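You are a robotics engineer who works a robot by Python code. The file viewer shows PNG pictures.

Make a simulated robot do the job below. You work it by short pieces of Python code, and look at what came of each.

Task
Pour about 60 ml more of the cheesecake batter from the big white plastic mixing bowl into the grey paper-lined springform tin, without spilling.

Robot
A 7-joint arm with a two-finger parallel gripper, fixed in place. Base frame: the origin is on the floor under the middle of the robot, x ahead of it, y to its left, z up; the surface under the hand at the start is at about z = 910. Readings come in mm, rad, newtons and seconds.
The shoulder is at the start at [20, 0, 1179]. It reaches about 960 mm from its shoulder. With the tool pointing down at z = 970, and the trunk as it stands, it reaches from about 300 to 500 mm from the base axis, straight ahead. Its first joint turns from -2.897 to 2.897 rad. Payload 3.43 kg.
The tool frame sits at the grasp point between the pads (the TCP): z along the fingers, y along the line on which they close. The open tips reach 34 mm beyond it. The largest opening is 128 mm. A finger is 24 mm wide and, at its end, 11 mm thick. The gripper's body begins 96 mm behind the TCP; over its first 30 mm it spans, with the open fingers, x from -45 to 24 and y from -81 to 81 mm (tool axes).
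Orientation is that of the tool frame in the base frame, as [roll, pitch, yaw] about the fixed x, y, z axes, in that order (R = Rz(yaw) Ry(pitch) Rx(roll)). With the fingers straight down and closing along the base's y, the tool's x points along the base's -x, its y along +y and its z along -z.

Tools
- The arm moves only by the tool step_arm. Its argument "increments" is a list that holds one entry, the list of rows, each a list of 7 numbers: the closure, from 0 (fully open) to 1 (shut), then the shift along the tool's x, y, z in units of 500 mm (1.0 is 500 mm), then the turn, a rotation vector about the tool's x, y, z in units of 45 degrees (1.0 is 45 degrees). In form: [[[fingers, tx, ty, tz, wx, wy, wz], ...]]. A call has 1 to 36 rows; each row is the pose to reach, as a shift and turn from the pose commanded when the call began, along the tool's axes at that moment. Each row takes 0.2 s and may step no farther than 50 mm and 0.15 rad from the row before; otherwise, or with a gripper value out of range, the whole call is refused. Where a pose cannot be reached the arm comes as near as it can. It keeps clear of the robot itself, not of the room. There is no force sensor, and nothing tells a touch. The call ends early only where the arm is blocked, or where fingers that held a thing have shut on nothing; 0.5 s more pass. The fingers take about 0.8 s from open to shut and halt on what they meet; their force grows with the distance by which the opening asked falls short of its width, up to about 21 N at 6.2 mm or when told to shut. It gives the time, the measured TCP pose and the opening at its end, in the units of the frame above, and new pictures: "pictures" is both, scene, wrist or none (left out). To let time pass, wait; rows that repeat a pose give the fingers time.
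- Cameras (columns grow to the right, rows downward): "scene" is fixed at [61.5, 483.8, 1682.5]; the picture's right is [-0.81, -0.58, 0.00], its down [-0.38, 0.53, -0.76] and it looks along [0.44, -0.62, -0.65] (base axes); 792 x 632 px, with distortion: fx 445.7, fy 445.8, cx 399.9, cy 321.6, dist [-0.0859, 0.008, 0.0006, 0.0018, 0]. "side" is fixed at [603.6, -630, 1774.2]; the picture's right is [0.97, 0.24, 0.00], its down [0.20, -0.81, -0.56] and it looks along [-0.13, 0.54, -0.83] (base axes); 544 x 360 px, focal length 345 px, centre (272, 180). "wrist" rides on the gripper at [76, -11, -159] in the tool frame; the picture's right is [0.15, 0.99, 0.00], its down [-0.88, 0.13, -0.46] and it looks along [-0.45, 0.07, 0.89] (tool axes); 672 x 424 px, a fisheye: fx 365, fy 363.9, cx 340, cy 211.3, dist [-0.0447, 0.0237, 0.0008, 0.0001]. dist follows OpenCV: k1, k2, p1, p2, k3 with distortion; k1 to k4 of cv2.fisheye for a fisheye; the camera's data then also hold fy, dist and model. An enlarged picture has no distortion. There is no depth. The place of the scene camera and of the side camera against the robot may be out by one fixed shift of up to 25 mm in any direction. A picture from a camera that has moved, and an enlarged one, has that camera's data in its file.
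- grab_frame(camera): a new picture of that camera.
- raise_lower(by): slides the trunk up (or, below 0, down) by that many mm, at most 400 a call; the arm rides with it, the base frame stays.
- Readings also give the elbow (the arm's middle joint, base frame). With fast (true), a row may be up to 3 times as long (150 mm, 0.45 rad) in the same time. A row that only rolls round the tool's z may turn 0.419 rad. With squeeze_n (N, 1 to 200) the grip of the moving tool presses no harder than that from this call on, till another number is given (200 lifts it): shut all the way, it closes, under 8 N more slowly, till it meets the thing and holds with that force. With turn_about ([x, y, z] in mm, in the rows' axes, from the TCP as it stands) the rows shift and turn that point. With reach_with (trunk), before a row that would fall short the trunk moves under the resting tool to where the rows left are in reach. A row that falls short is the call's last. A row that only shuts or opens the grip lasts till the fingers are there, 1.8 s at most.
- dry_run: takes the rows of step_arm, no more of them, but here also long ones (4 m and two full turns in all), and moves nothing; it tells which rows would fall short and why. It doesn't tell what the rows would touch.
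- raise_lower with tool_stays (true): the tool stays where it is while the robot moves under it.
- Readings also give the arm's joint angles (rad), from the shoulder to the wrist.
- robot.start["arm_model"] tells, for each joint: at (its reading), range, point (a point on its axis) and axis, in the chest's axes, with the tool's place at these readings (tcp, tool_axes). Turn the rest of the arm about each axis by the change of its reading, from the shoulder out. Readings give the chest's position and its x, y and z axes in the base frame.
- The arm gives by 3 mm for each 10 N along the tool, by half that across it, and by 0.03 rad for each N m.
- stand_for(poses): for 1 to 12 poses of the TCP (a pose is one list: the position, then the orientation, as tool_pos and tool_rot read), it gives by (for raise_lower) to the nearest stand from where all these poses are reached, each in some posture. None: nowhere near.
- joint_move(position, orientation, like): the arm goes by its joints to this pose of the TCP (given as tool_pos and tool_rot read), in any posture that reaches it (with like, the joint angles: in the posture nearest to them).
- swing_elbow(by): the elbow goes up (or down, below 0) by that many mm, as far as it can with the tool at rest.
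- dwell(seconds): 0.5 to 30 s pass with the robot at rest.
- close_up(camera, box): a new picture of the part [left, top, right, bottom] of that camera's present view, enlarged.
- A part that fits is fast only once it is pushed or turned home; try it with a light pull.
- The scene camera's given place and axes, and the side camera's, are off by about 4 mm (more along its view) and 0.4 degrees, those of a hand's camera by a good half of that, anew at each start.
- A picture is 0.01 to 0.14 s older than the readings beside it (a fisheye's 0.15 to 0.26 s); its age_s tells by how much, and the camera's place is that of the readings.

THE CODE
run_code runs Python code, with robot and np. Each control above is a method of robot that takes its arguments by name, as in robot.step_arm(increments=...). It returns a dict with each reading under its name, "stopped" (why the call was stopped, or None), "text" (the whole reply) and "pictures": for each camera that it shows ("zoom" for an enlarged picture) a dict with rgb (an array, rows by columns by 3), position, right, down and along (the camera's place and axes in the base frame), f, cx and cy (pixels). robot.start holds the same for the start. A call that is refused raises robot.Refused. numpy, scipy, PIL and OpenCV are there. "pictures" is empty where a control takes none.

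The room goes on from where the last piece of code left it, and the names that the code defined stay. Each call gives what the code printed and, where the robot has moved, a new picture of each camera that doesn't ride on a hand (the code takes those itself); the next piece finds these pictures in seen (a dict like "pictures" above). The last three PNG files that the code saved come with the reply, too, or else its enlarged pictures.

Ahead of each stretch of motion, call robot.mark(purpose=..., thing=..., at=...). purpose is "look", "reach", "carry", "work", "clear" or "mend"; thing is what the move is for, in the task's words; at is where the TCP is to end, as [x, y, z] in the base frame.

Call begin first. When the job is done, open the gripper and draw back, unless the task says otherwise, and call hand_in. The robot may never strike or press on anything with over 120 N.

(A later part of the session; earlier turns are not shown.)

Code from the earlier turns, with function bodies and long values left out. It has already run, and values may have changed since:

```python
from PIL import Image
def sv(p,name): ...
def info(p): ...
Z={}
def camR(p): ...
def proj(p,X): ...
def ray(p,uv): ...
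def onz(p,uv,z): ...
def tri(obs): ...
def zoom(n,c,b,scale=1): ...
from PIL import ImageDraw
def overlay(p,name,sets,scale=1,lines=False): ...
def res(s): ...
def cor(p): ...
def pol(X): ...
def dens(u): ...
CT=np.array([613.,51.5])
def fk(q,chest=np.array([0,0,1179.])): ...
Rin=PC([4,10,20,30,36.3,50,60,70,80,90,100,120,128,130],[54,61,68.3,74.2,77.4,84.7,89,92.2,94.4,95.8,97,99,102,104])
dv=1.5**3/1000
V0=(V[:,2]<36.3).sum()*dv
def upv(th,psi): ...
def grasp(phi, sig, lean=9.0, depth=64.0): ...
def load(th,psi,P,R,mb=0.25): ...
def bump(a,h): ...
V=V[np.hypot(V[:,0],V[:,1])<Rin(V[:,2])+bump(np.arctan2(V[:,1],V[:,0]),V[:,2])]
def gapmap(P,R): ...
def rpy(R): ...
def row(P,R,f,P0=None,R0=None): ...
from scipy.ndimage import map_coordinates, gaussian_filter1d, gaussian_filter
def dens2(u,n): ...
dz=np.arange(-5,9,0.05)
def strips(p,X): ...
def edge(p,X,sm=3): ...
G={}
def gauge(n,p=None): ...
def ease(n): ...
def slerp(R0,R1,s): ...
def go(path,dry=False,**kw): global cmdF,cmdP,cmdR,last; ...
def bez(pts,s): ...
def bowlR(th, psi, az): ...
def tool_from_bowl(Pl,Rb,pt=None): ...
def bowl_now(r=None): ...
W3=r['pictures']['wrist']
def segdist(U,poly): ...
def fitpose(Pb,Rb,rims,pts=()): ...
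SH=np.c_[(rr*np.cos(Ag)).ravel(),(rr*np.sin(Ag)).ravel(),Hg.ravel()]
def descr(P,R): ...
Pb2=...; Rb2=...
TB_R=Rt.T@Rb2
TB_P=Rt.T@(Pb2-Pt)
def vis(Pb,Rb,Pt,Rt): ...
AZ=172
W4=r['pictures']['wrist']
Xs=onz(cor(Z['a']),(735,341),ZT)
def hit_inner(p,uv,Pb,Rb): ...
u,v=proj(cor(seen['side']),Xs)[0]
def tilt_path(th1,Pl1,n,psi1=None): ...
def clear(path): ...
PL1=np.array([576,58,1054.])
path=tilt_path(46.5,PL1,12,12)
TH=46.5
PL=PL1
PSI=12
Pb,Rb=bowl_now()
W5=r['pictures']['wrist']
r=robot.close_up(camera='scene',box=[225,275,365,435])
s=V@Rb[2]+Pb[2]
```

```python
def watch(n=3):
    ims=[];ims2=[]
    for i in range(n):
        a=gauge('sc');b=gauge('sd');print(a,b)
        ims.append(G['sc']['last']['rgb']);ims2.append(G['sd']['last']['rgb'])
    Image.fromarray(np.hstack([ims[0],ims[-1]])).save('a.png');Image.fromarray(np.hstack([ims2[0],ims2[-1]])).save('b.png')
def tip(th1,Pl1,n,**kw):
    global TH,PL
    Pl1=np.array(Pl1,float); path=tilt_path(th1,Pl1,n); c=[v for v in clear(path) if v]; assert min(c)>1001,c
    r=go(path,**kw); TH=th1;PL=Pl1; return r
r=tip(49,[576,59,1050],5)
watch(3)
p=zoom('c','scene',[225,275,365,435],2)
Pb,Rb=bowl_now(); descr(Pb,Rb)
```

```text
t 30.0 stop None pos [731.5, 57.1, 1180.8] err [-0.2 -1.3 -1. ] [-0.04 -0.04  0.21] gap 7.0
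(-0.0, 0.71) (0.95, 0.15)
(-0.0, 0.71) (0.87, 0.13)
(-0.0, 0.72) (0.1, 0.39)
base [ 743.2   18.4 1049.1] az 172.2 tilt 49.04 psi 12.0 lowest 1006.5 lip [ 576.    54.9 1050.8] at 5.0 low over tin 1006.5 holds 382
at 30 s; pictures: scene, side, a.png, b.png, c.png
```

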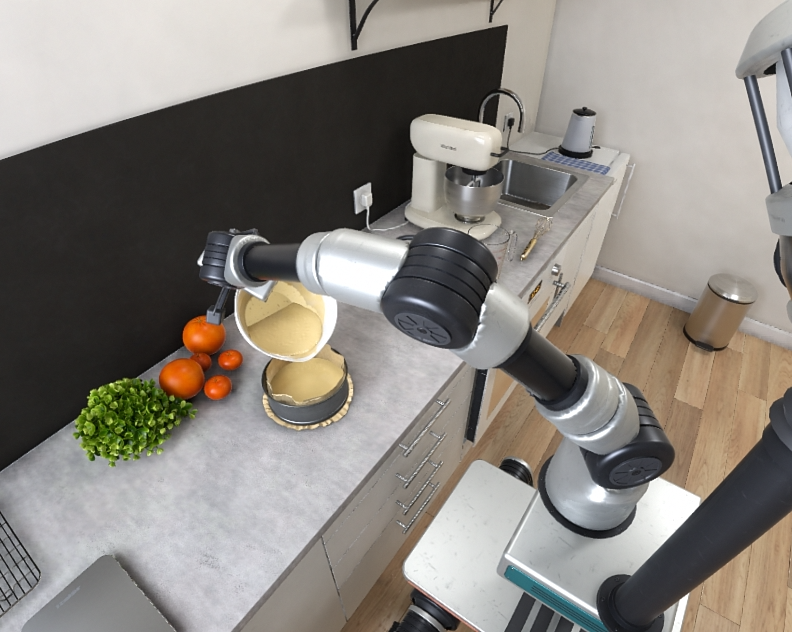

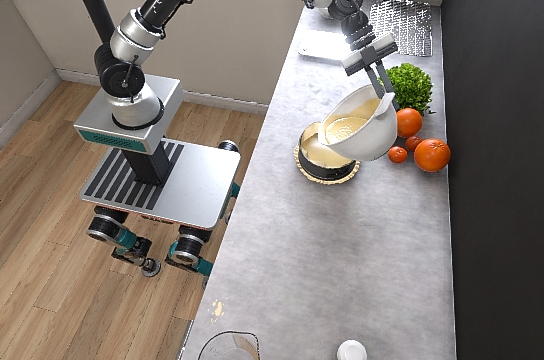

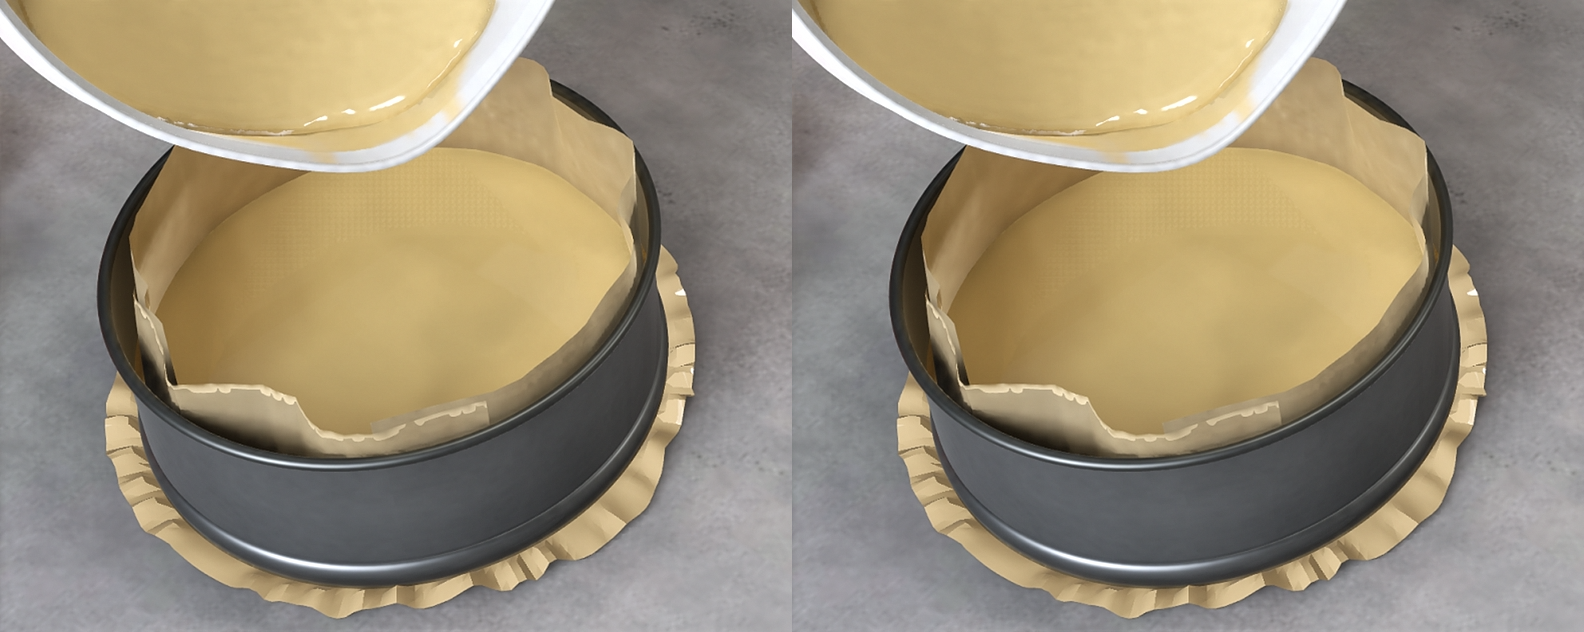

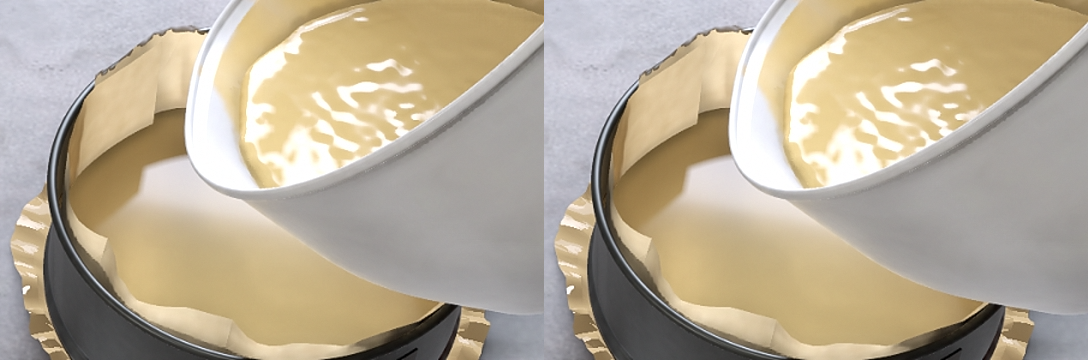

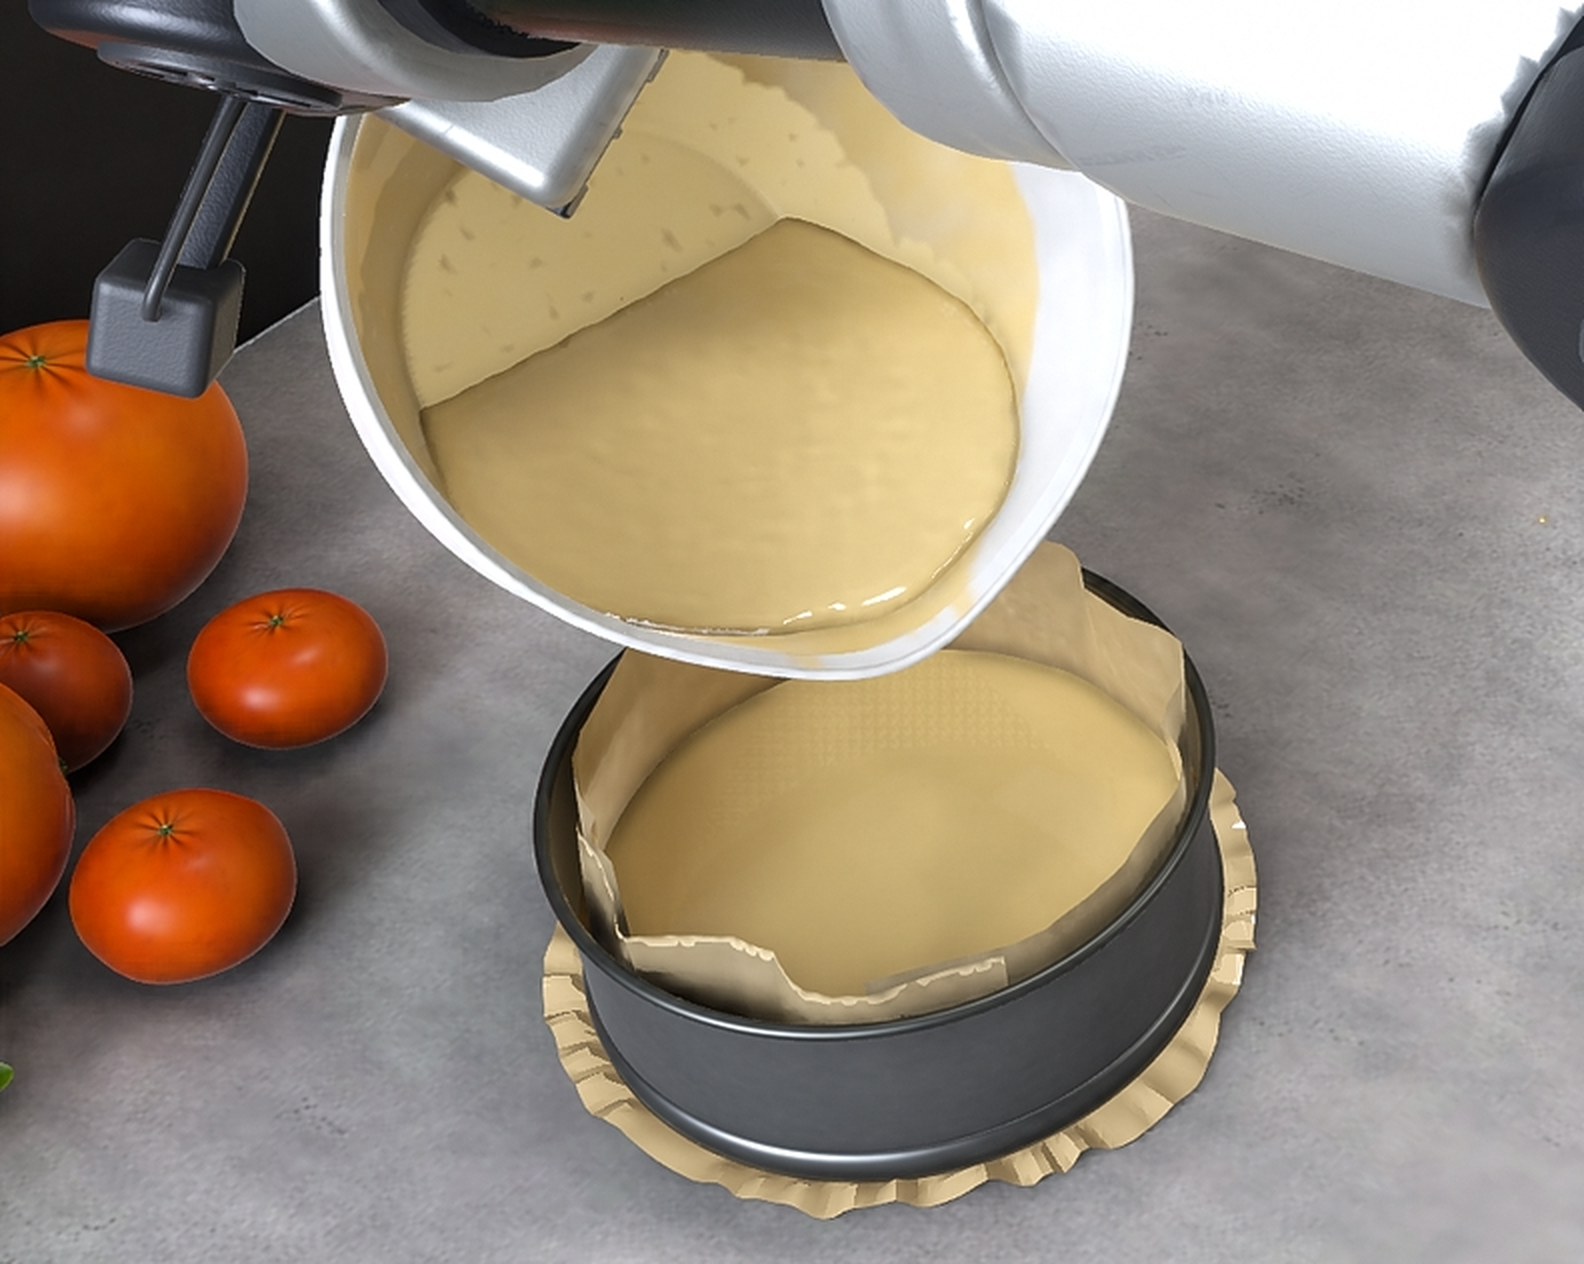

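```python
uv=proj(cor(G['sc']['p0']),G['sc']['X']); G['sc']['m']=(uv[:,0]<290)|(uv[:,0]>490)
uv=proj(cor(G['sd']['p0']),G['sd']['X']); G['sd']['m']=uv[:,0]<150
def gauge(n,p=None,allpts=False):
    g=G[n]
    if p is None: p=robot.close_up(camera=g['cam'],box=g['box'])['pictures']['zoom']
    e=edge(p,g['X'] if allpts else g['X'][g['m']]); e[:,dz<-2.5]=0; e[:,dz>7]=0; z=dz[e.argmax(1)]; g['last']=p; g['z']=z
    m=np.median(z); ok=abs(z-m)<0.5
    return round(float(z[ok].mean() if ok.any() else m),2),round(float(ok.mean()),2)
r=robot.dwell(seconds=1.5); print(r['t'],r['finger_gap'],r['tool_rot'])
watch(1)
p=zoom('c','scene',[225,275,365,435],2)
```

```text
31.5 7.0 [2.492, 0.609, 1.574]
(-0.0, 1.0) (0.0, 1.0)
at 32 s; pictures: scene, side, a.png, b.png, c.png
```

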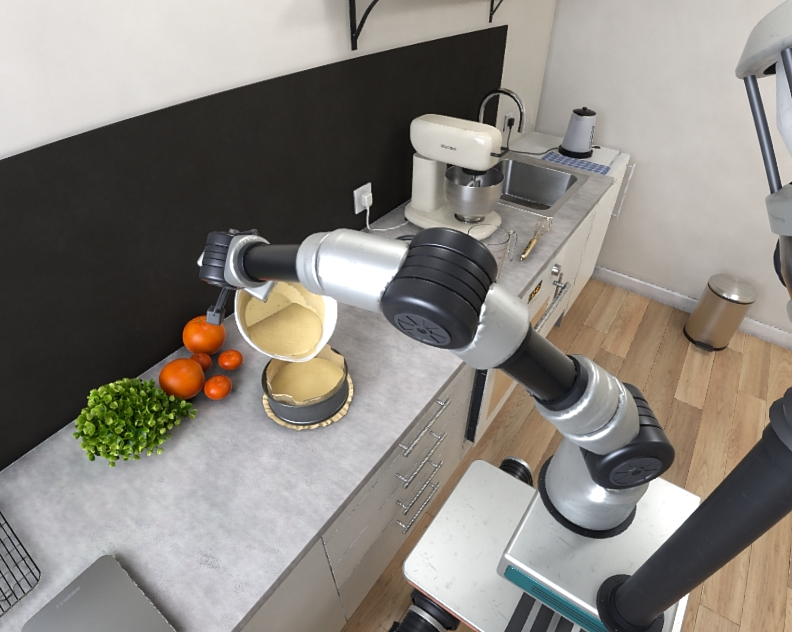

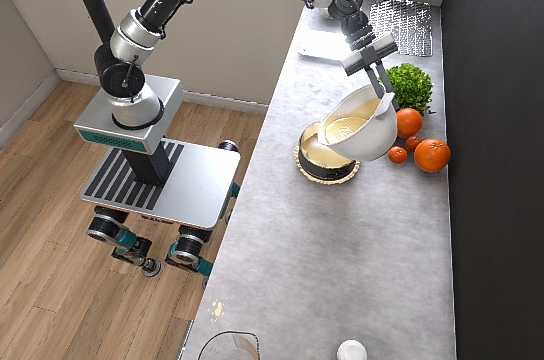

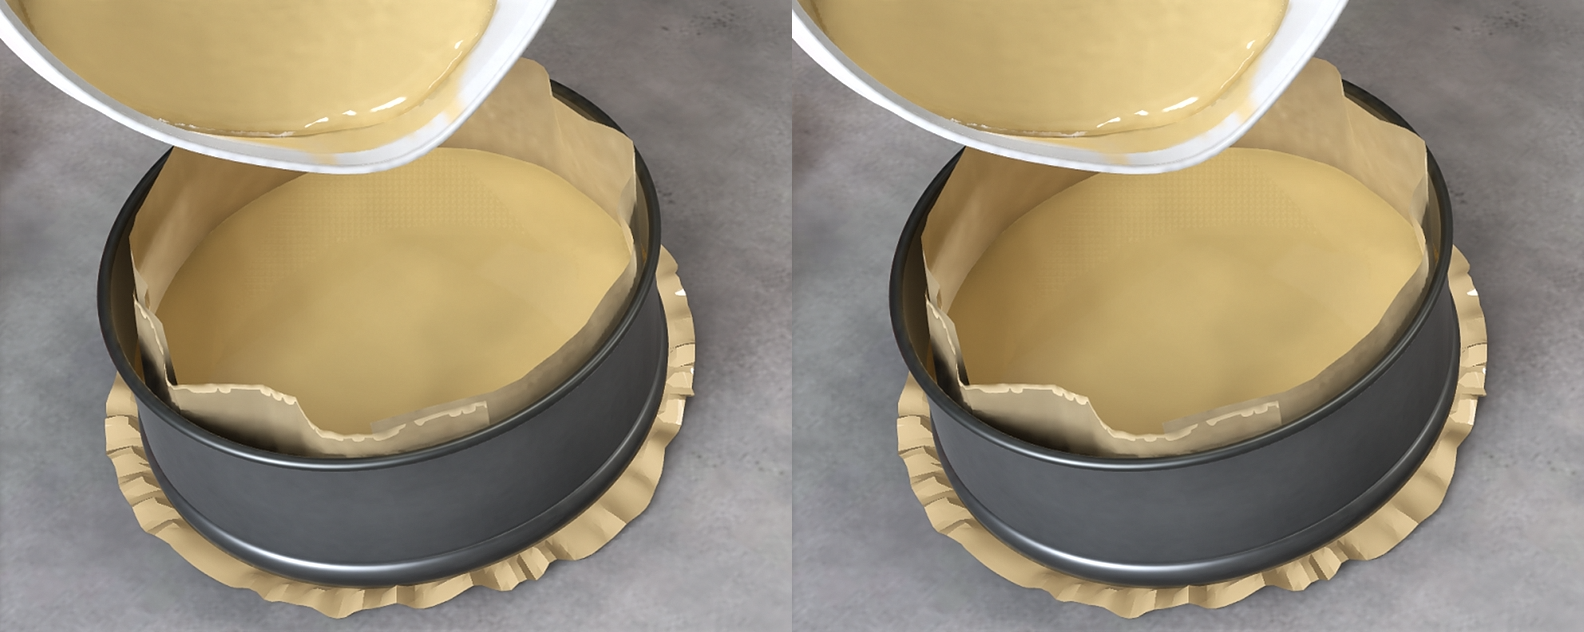

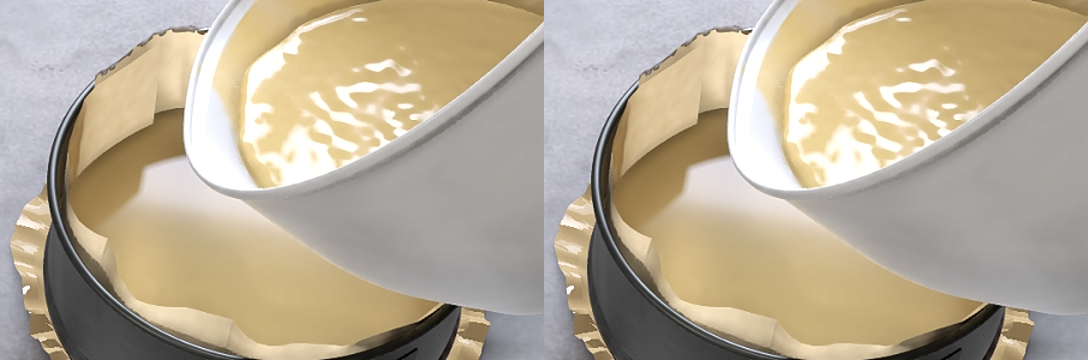

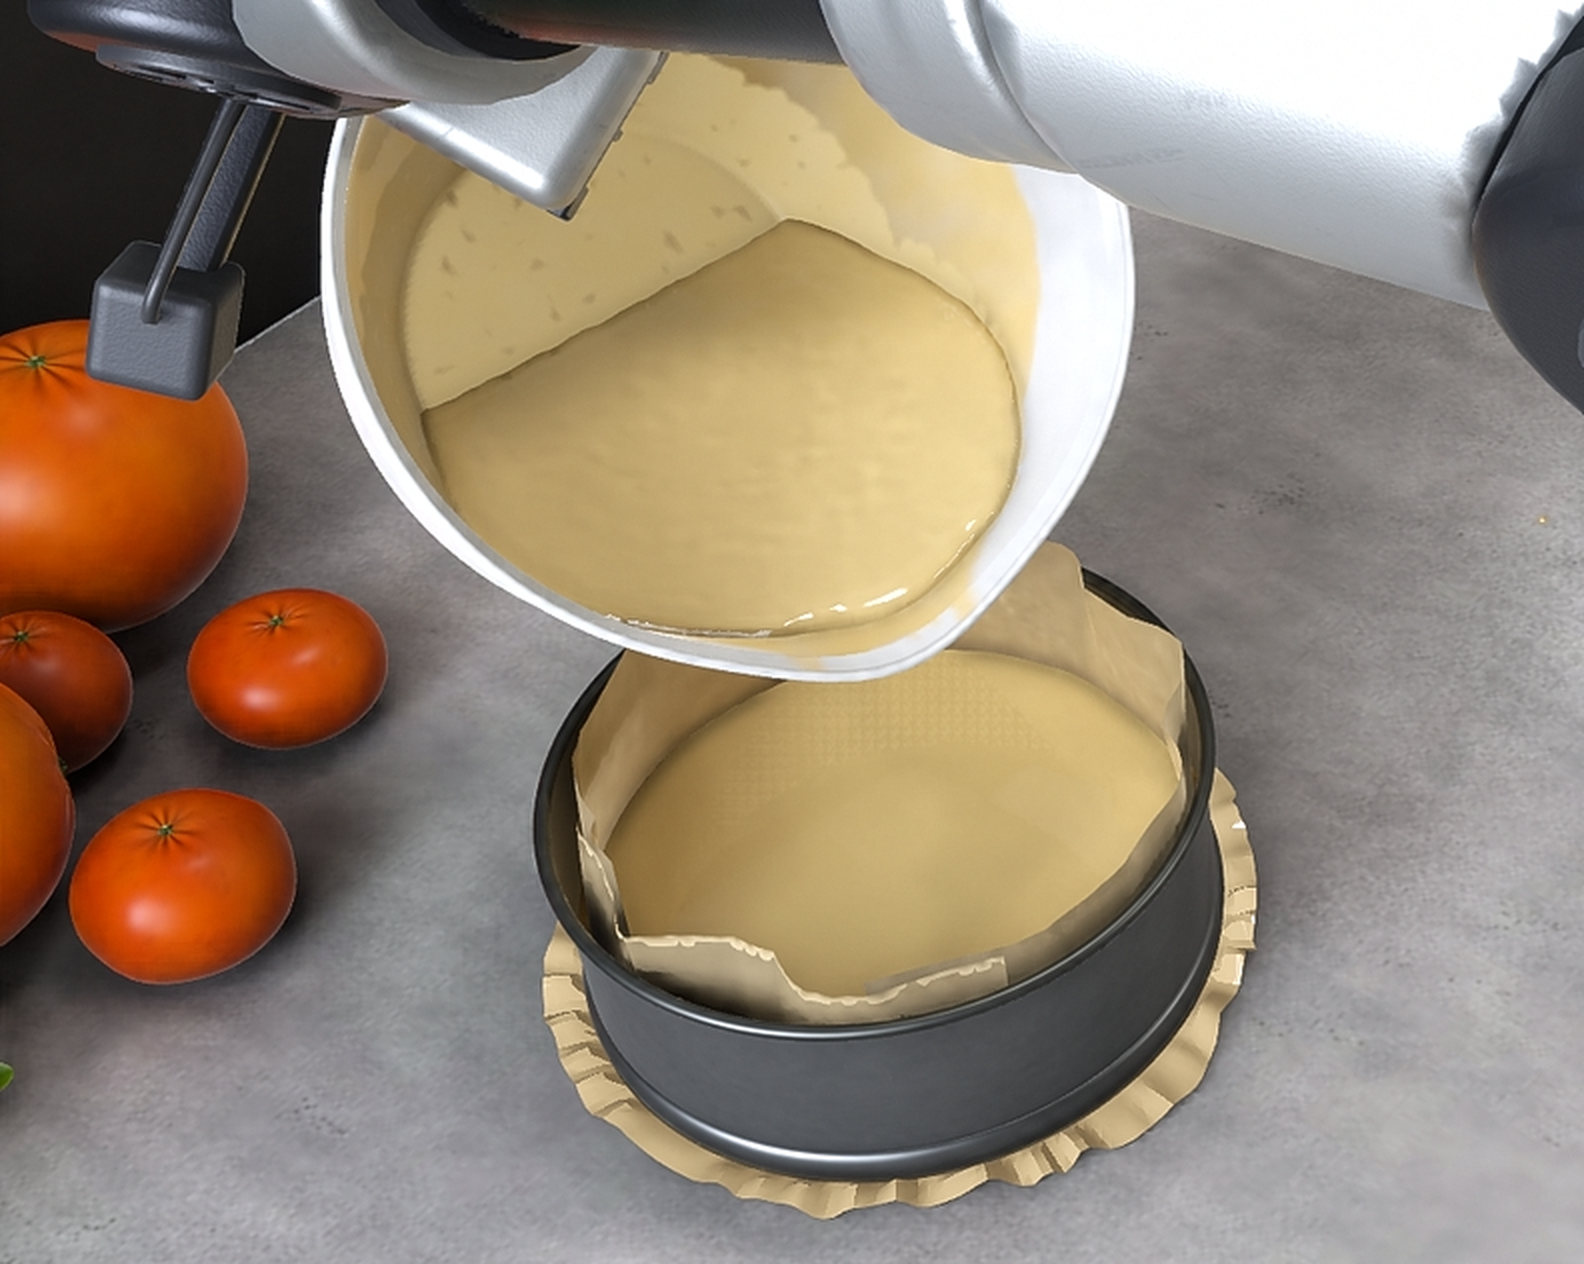

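```python
Wa=robot.grab_frame(camera='wrist')['pictures']['wrist']
r=tip(50.5,[576,60,1048],4,pictures='wrist'); Wb=r['pictures']['wrist']
watch(3)
Wc=robot.grab_frame(camera='wrist')['pictures']['wrist']
Image.fromarray(np.vstack([np.hstack([w['rgb'][:220,:340] for w in ws]) for ws in((W5,Wa),(Wb,Wc))])).resize((1360,880),Image.LANCZOS).save('c.png')
```

```text
t 32.7 stop None pos [728.9, 59.5, 1183.4] err [ 0.7 -0.4 -0.4] [-0.07  0.51  0.18] gap 7.0
(-0.0, 1.0) (0.01, 1.0)
(-0.0, 1.0) (0.01, 1.0)
(-0.0, 1.0) (0.0, 1.0)
at 33 s; pictures: scene, side, a.png, b.png, c.png
```

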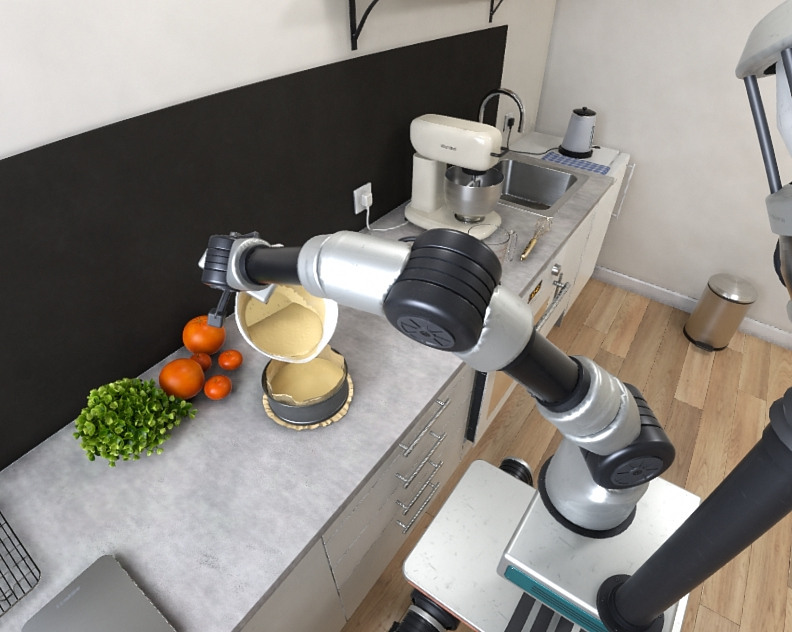

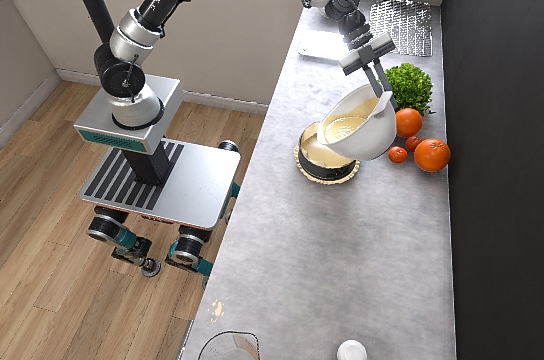

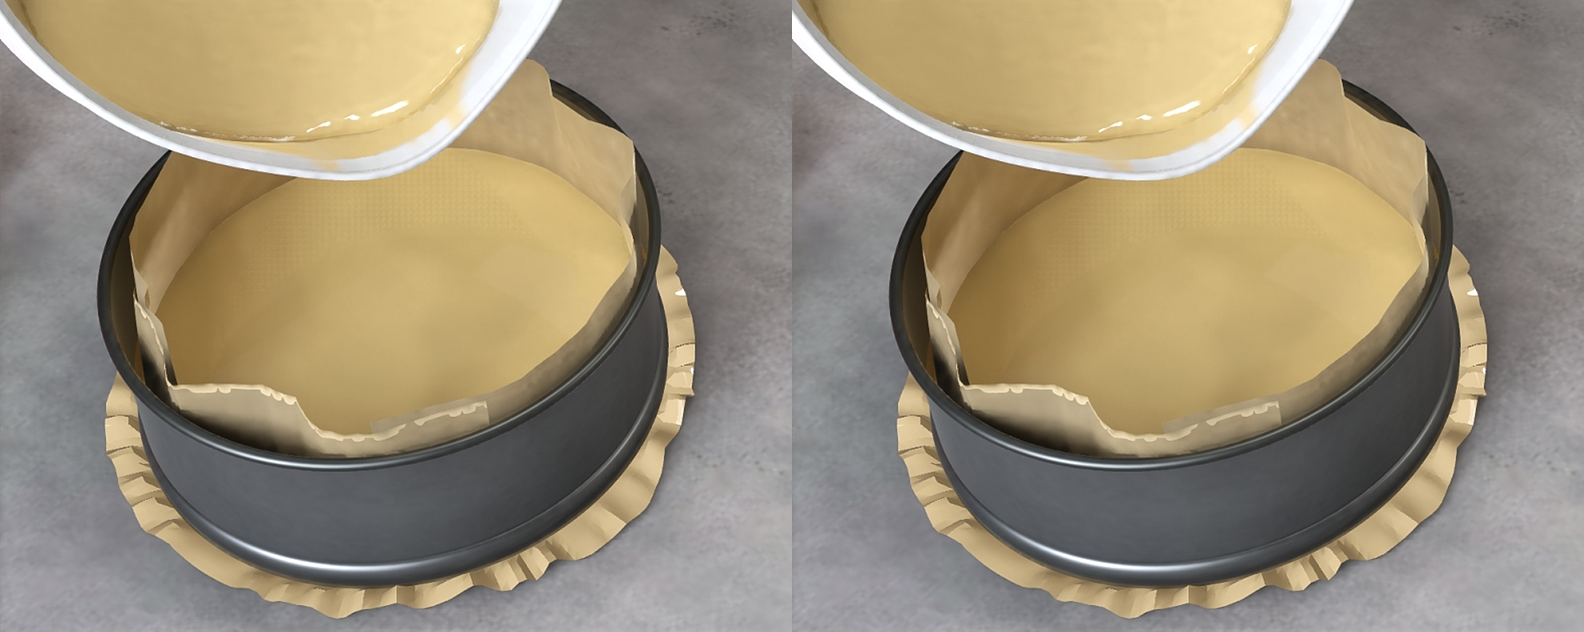

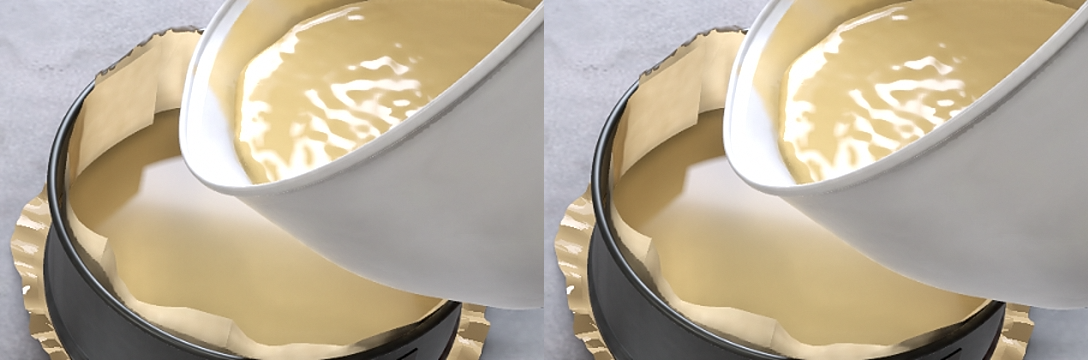

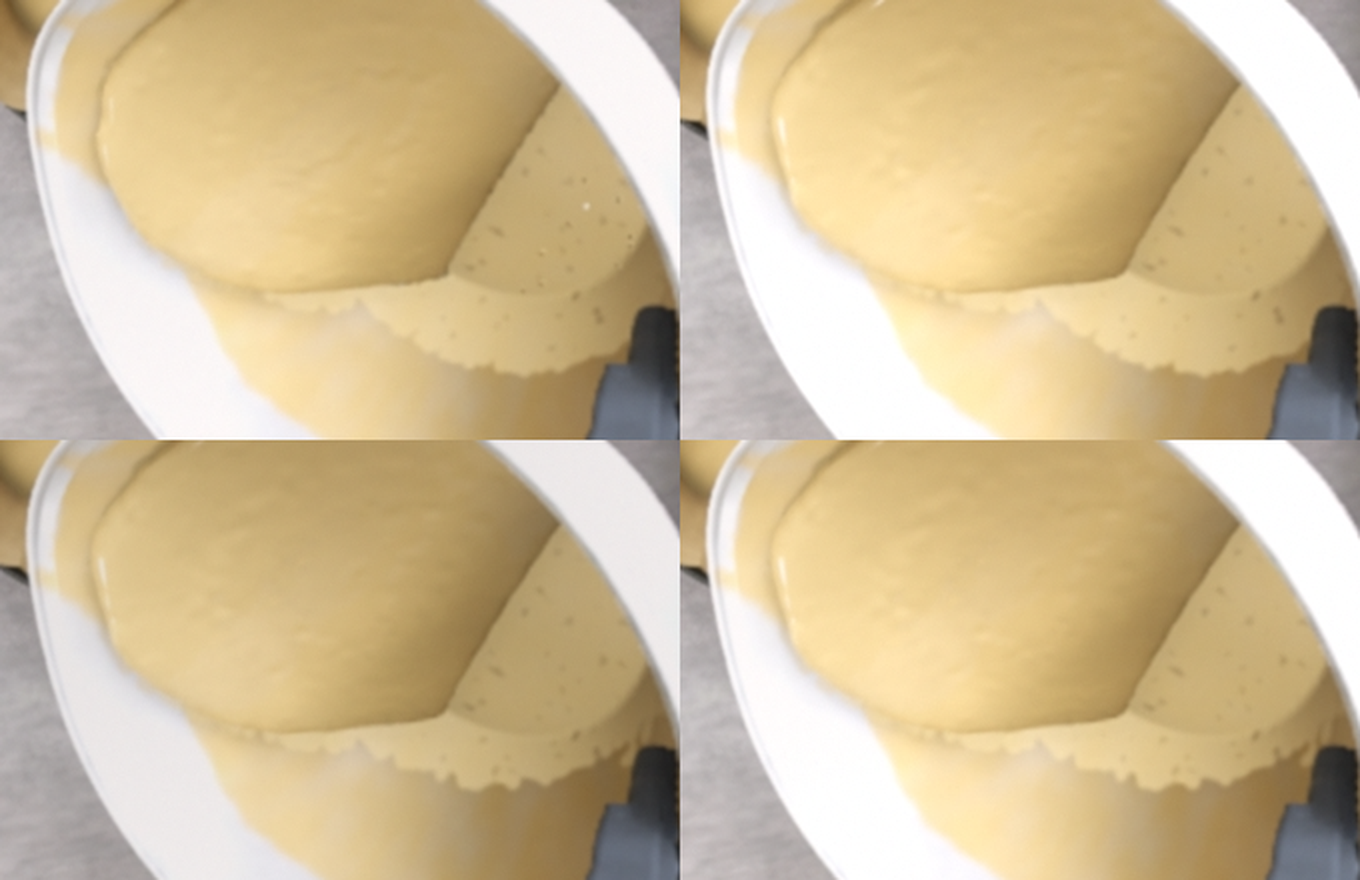

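```python
print('lifted 5.8deg'); print(hit_inner(W3,np.array([(335,10),(300,70),(292,140),(310,230),(370,315),(460,365),(540,373),(620,345)])/2,Pb2,Rb2).round(1))
print('46'); P46,R46=np.array([741.2,18.5,1045.3]),bowlR(46.13,12,172.1)
print(hit_inner(cor(Z['a1']),np.array([(432,419),(520,381),(620,327),(720,268),(795,229),(900,265),(990,330),(1024,430),(990,520),(940,580)])/2,P46,R46).round(1))
print('49'); P49,R49=bowl_now(dict(tool_pos=[731.5,57.1,1180.8],tool_rot=[2.492,0.609,1.574]))
print(hit_inner(cor(Z['c']),np.array([(425,411),(520,366),(620,314),(720,257),(792,220),(900,262),(990,335),(1020,440),(990,520),(940,582)])/2,P49,R49).round(1))
Pb,Rb=bowl_now(); descr(Pb,Rb)
d=np.abs(Wa['rgb'].astype(float)-Wc['rgb']*np.median(Wa['rgb'][50:120,80:200]/Wc['rgb'][50:120,80:200].astype(float),axis=(0,1))).mean(2)
Image.fromarray(np.clip(d*10,0,255).astype(np.uint8)[:220,:340]).resize((1020,660)).save('a.png')
p=zoom('c2','scene',[225,275,365,435],2)
p=zoom('wz','wrist',[5,0,150,150],1)
```

```text
lifted 5.8deg
[[ 508.5 -255.6  975.3   76.5  -15.4   37.7]
 [ 496.3 -283.3  973.6   76.2   14.9   36.8]
 [ 495.9 -314.1  973.3   63.9   43.1   36.2]
 [ 510.6 -350.   977.    35.4   69.6   37.9]
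 [ 545.8 -375.7  982.2   -7.6   78.4   39.2]
 [ 590.  -377.3  985.6  -48.5   61.5   38.2]
 [ 621.7 -360.5  987.8  -70.5   33.1   37.4]
 [ 644.2 -328.7  990.4  -78.1   -5.3   38.1]]
46
[[ 749.8   72.6 1053.6    4.8  -54.9    5. ]
 [ 745.    45.8 1051.1    1.6  -27.8    4.1]
 [ 740.1   12.9 1051.    -5.     4.7    4.2]
 [ 735.9  -22.2 1051.7  -13.2   39.2    4.2]
 [ 725.4  -43.5 1057.4  -16.9   61.4   13.5]
 [ 689.1  -50.2 1056.3    5.2   78.    38. ]
 [ 648.7  -45.  1054.8   33.8   84.5   66.4]
 [ 611.7  -19.4 1054.2   65.6   70.5   94.9]
 [ 595.6   11.6 1052.4   86.5   45.9  108.2]
 [ 590.9   35.9 1051.9   97.2   24.2  113.6]]
49
[[ 750.3   73.6 1057.1    5.7  -55.6    5.5]
 [ 746.1   43.9 1054.8    1.2  -25.9    4.1]
 [ 741.1   11.2 1054.2   -4.9    6.6    4. ]
 [ 736.5  -23.5 1054.6  -12.6   40.8    4.2]
 [ 726.1  -43.7 1060.3  -16.3   61.8   13.7]
 [ 688.9  -50.1 1057.6    6.4   78.4   39.1]
 [ 648.   -44.1 1053.9   35.8   84.2   67.7]
 [ 612.3  -17.9 1051.3   67.2   69.3   95.4]
 [ 598.9    8.8 1048.6   85.1   47.9  106.4]
 [ 594.    33.4 1047.4   96.2   26.   111.7]]
base [ 742.7   20.2 1052. ] az 172.1 tilt 50.0 psi 11.8 lowest 1008.6 lip [ 575.7   57.9 1050.9] at 4.5 low over tin 1008.6 holds 351
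at 33 s; pictures: a.png, c2.png, wz.png
```

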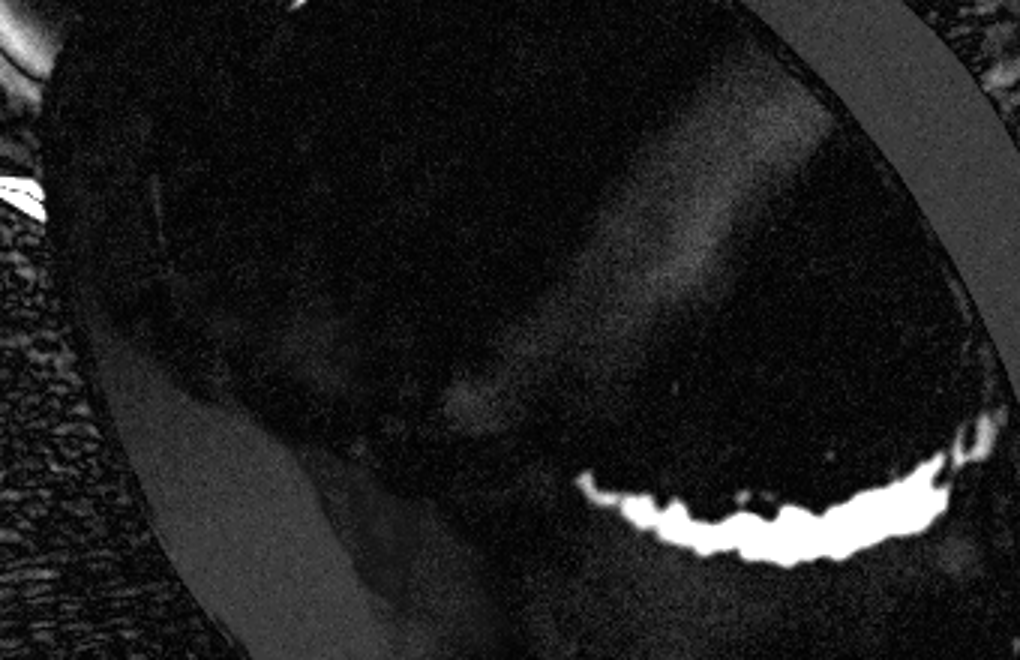

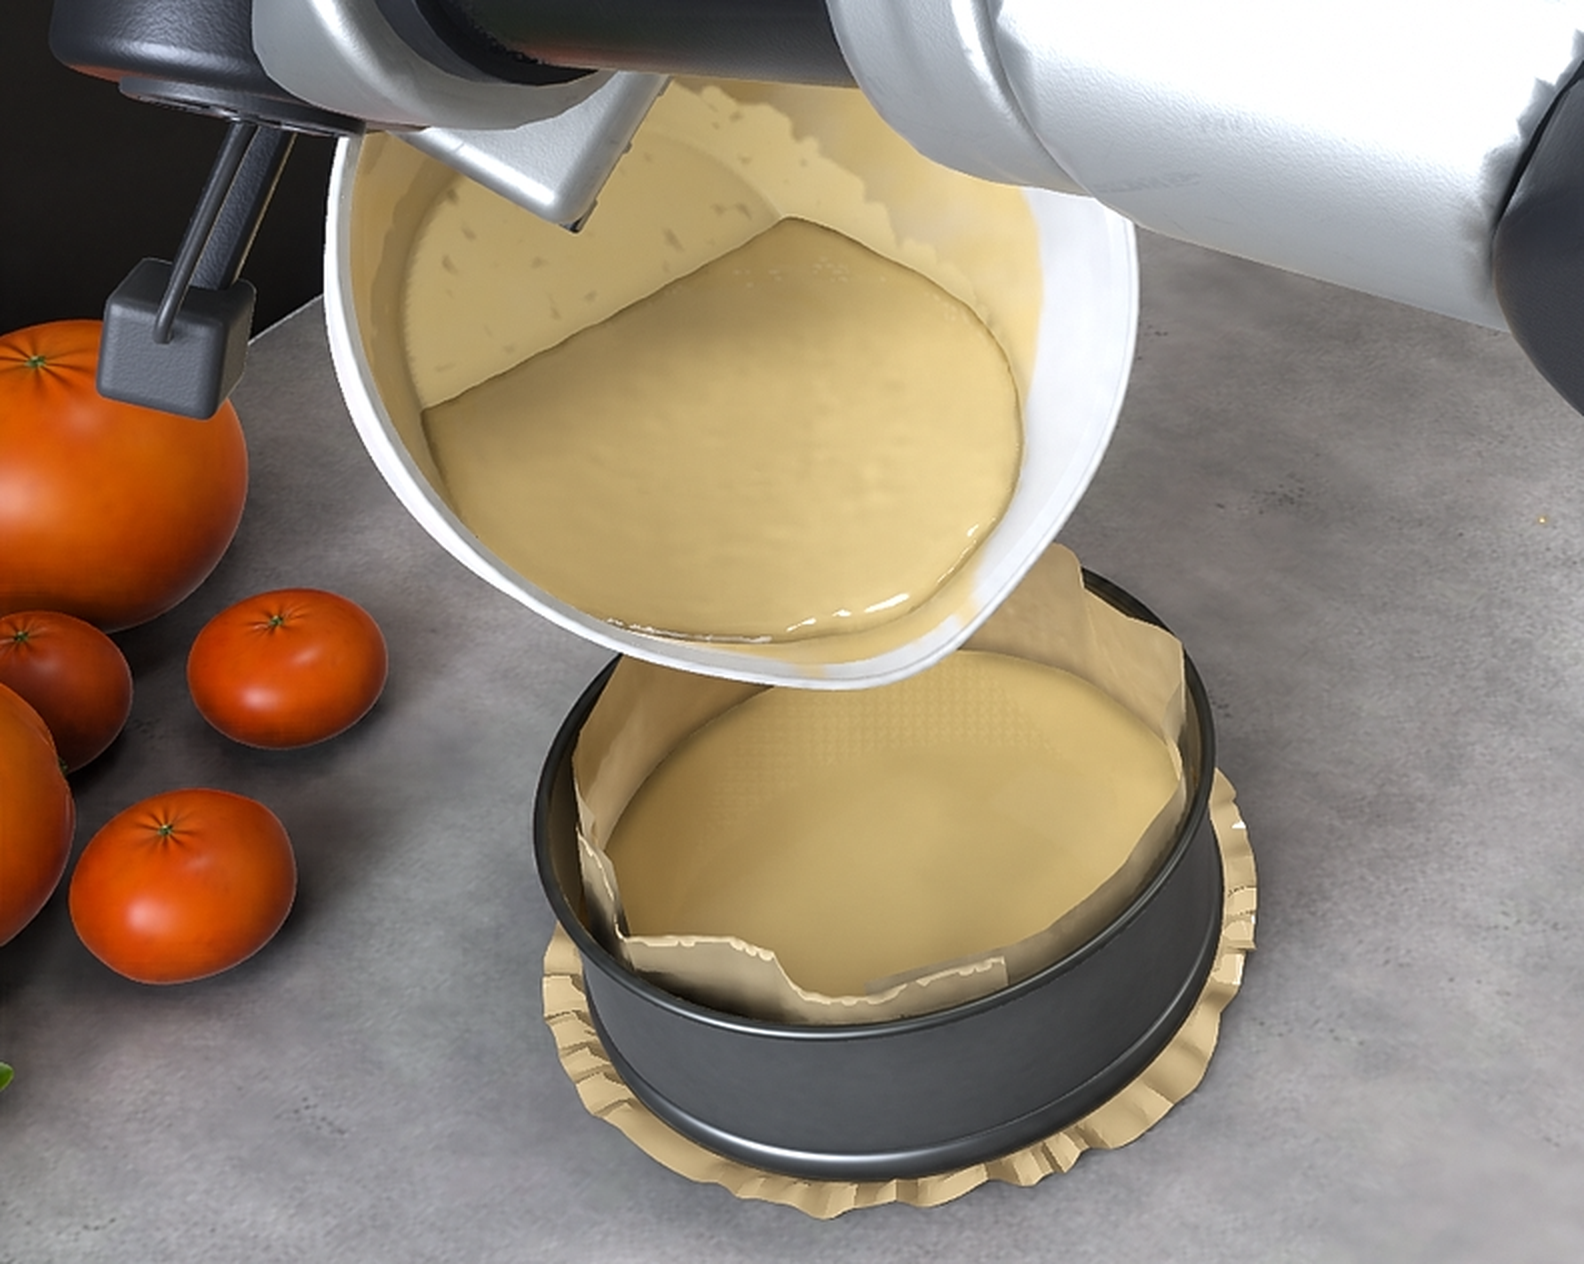

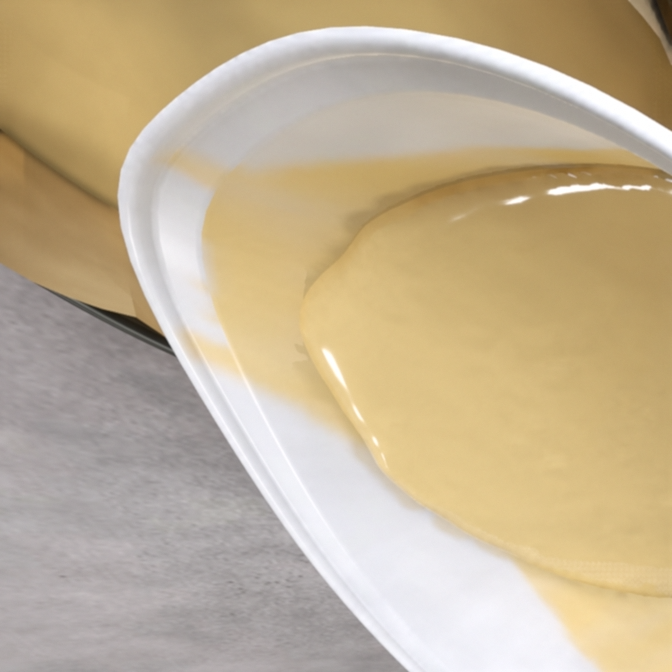

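```python
import time
BOX_W=[70,10,310,175]; BOX_S=[5,0,150,150]
t0=time.time(); p=zoom('wv','wrist',BOX_W,2); print(time.time()-t0,p['rgb'].shape,info(p))
t0=time.time(); print(gauge('sc'),time.time()-t0)
t0=time.time(); print(gauge('sc',G['sc']['last']),time.time()-t0)
print(info(Z['wz']))
```

```text
2.232353925704956 (672, 672, 3) {'position': array([ 621.1,  191.7, 1234.9]), 'right': array([0.7797, 0.4651, 0.4192]), 'down': array([-0.1877, -0.4652,  0.8651]), 'along': array([ 0.5973, -0.7532, -0.2754]), 'f': 658.6, 'cx': 726.3, 'cy': 640.5, 'age_s': 0.183}
(-0.0, 1.0) 1.655543327331543
(-0.0, 1.0) 0.013242959976196289
{'position': array([ 621.1,  191.7, 1234.9]), 'right': array([0.7797, 0.4651, 0.4192]), 'down': array([-0.1877, -0.4652,  0.8651]), 'along': array([ 0.5973, -0.7532, -0.2754]), 'f': 613.7, 'cx': 1032.6, 'cy': 720.9, 'age_s': 0.183}
at 33 s; pictures: wv.png
```

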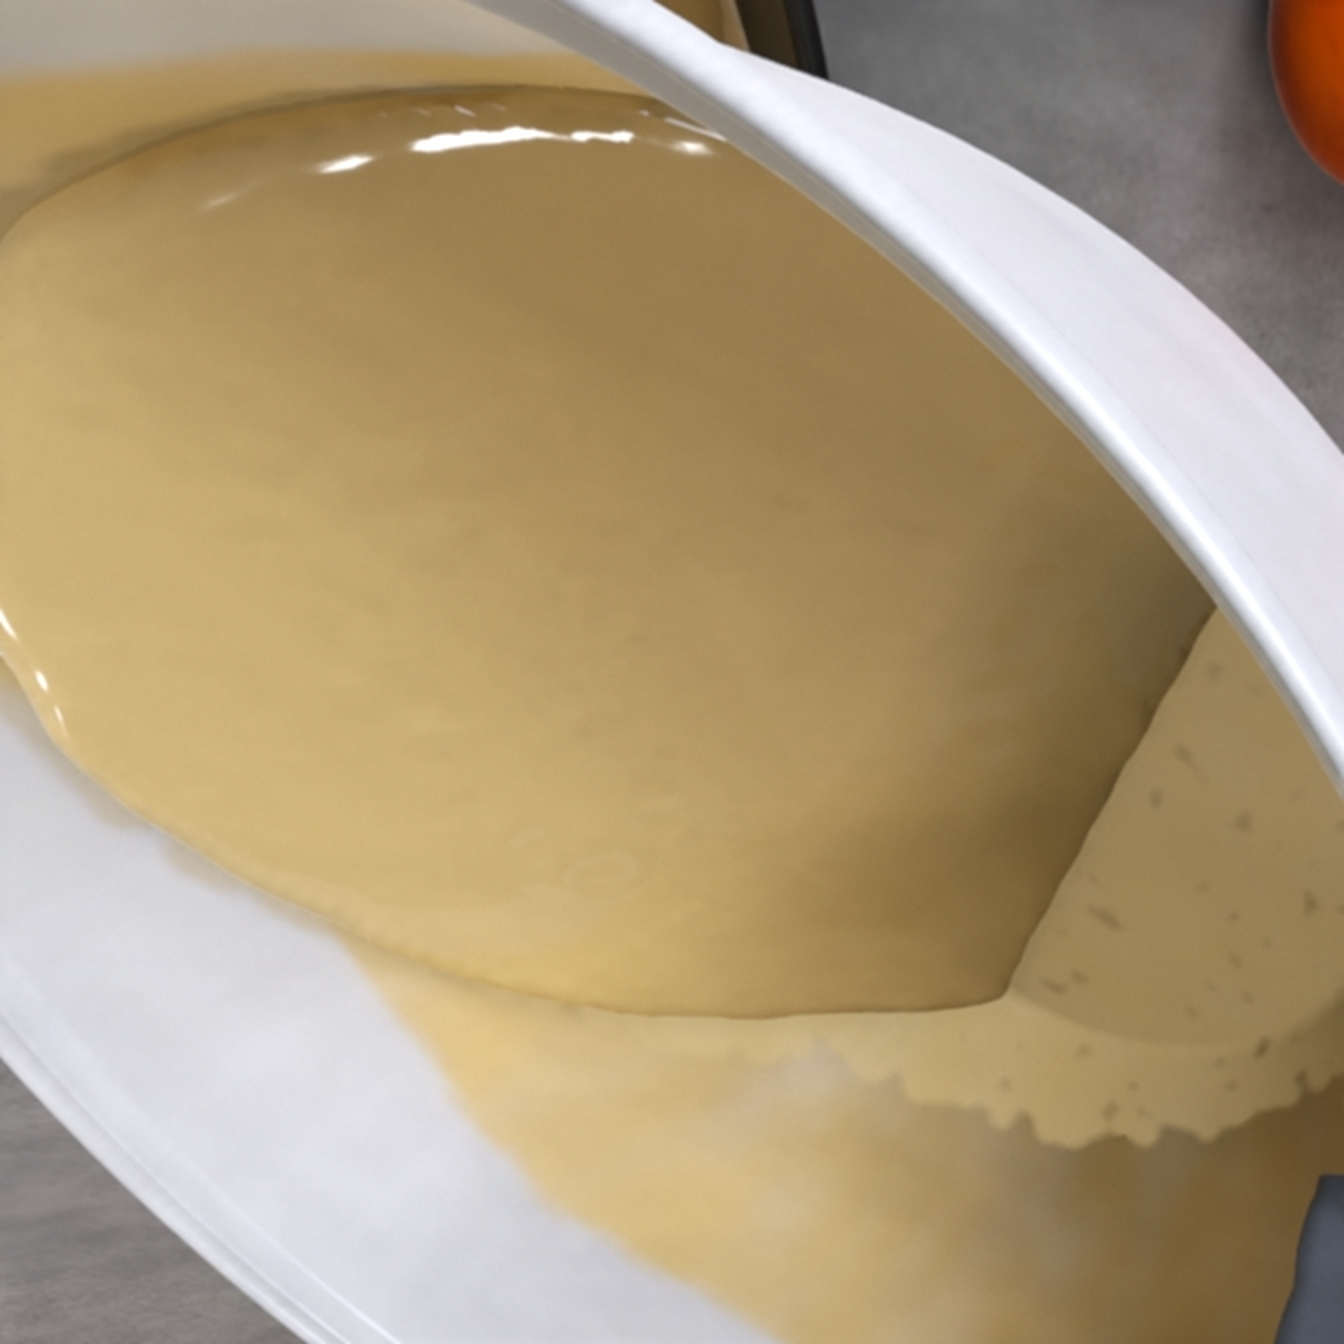

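```python
# wrist camera in the bowl frame
def inbowl(p,Pb,Rb):
    q=dict(p); q['position']=Rb.T@(p['position']-Pb)
    for k in('right','down','along'): q[k]=Rb.T@p[k]
    return q
WB=inbowl(Wc,Pb,Rb)
U0=R46[2].copy()   # up in the bowl frame when the batter set
E_floor=hit_inner(Z['wv'],dens2(np.array([(1190,645),(1140,735),(1085,835),(1030,940)])/2,14),Pb,Rb)[:,3:]
E_wall=hit_inner(Z['wv'],dens2(np.array([(950,1007),(850,1012),(740,1018),(640,1012)])/2,14),Pb,Rb)[:,3:]
E=np.vstack([E_floor,E_wall])
nrm=np.vstack([np.tile([0,0,1.],(14,1)),np.c_[-E_wall[:,0]/np.hypot(*E_wall[:,:2].T),-E_wall[:,1]/np.hypot(*E_wall[:,:2].T),Rin(E_wall[:,2],1)]]); nrm/=np.linalg.norm(nrm,axis=1)[:,None]
Dn=U0-(nrm@U0)[:,None]*nrm; Dn/=(Dn@U0)[:,None]
dl=np.arange(-16,16,0.1)
UVs=proj(WB,(E[:,None]+dl[None,:,None]*Dn[:,None]).reshape(-1,3))
def wedge(p,lo=-16,hi=5):
    im=np.log(p['rgb'][:220,:340,:2].astype(float).sum(2)+5)
    s=map_coordinates(im,[UVs[:,1],UVs[:,0]],order=1).reshape(len(E),-1)
    gr=np.vstack([gaussian_filter(s[a:b],(1.5,7),order=(0,1),mode='nearest') for a,b in((0,14),(14,28))]); gr[:,(dl<lo)|(dl>hi)]=0
    return dl[gr.argmax(1)]
d0=(wedge(Wa,-4,4)+wedge(Wc,-4,4))/2; print(d0.round(1))
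Vq=V[(V@upv(48,12)<35)][::6]; dq=dv*6
lev0=np.sort(Vq@U0)[int(V0/dq)]
off=(E+d0[:,None]*Dn)@U0-lev0
def wvol(p,u,lo=-16,hi=5):
    d=wedge(p,lo,hi); lv=(E+d[:,None]*Dn)@u-off; s=Vq@u
    return [round(V0-(s<np.median(lv[a:b])).sum()*dq) for a,b in((0,14),(14,28))]
t0=time.time(); print(wvol(Wa,U0),wvol(Wb,U0),wvol(W5,U0),wvol(W4,bowlR(35.71,14.1,172)[2],0,16),time.time()-t0)
# rim mask for the stream
am=np.radians(np.arange(-14,45,0.5)); 
def yellow(p):
    im=p['rgb'][:140,:70].astype(float); return (im[...,0]-im[...,2])/(im[...,0]+1)>0.22
bead=dens2(np.array([(31,1),(23,12),(18,28),(16.5,48),(17,70),(21,95),(26,118),(32,138)]),140)
def onrim(p): return int(yellow(p)[bead[:,1].round().astype(int),bead[:,0].round().astype(int)].sum())
print([onrim(w) for w in(W4,W5,Wa,Wb,Wc)])
im=Image.fromarray(Wc['rgb'][:220,:340]).resize((1360,880),Image.LANCZOS);d=ImageDraw.Draw(im)
for u,v in list(bead[::3])+list(proj(WB,E+d0[:,None]*Dn))+list(proj(WB,E-10*Dn)): d.ellipse([4*u+.5,4*v+.5,4*u+2.5,4*v+2.5],fill='red')
im.save('a.png')
def lipz(th): return np.interp(th,[35,41,46.5,49,50.5,55],[1079,1067,1054,1050,1048,1045])
def lipP(th): return np.array([576,59,lipz(th)])
def tpose(th): return tool_from_bowl(lipP(th),bowlR(th,PSI,AZ))+(1.0,)
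rock=[tpose(TH+(36-TH)*s) for s in ease(10)]
print(clear(rock),go(rock,dry=True))
```

```text
[-0.  -0.  -0.  -0.  -0.1 -0.1 -0.1 -0.2 -0.2 -0.2 -0.2 -0.3 -0.4 -0.6 -0.2 -0.2 -0.2 -0.3 -0.4 -0.5 -0.5 -0.4 -0.4 -0.3 -0.3 -0.2 -0.   0.2]
[0, 0] [0, 0] [-10, -4] [355, -61] 0.017670392990112305
[0, 0, 0, 0, 0]
[1008, 1008, 1007, 1006, 1007, 1007, 1007, 1006, 1006, 1006] every row is in reach
at 33 s; pictures: scene, side, a.png
```

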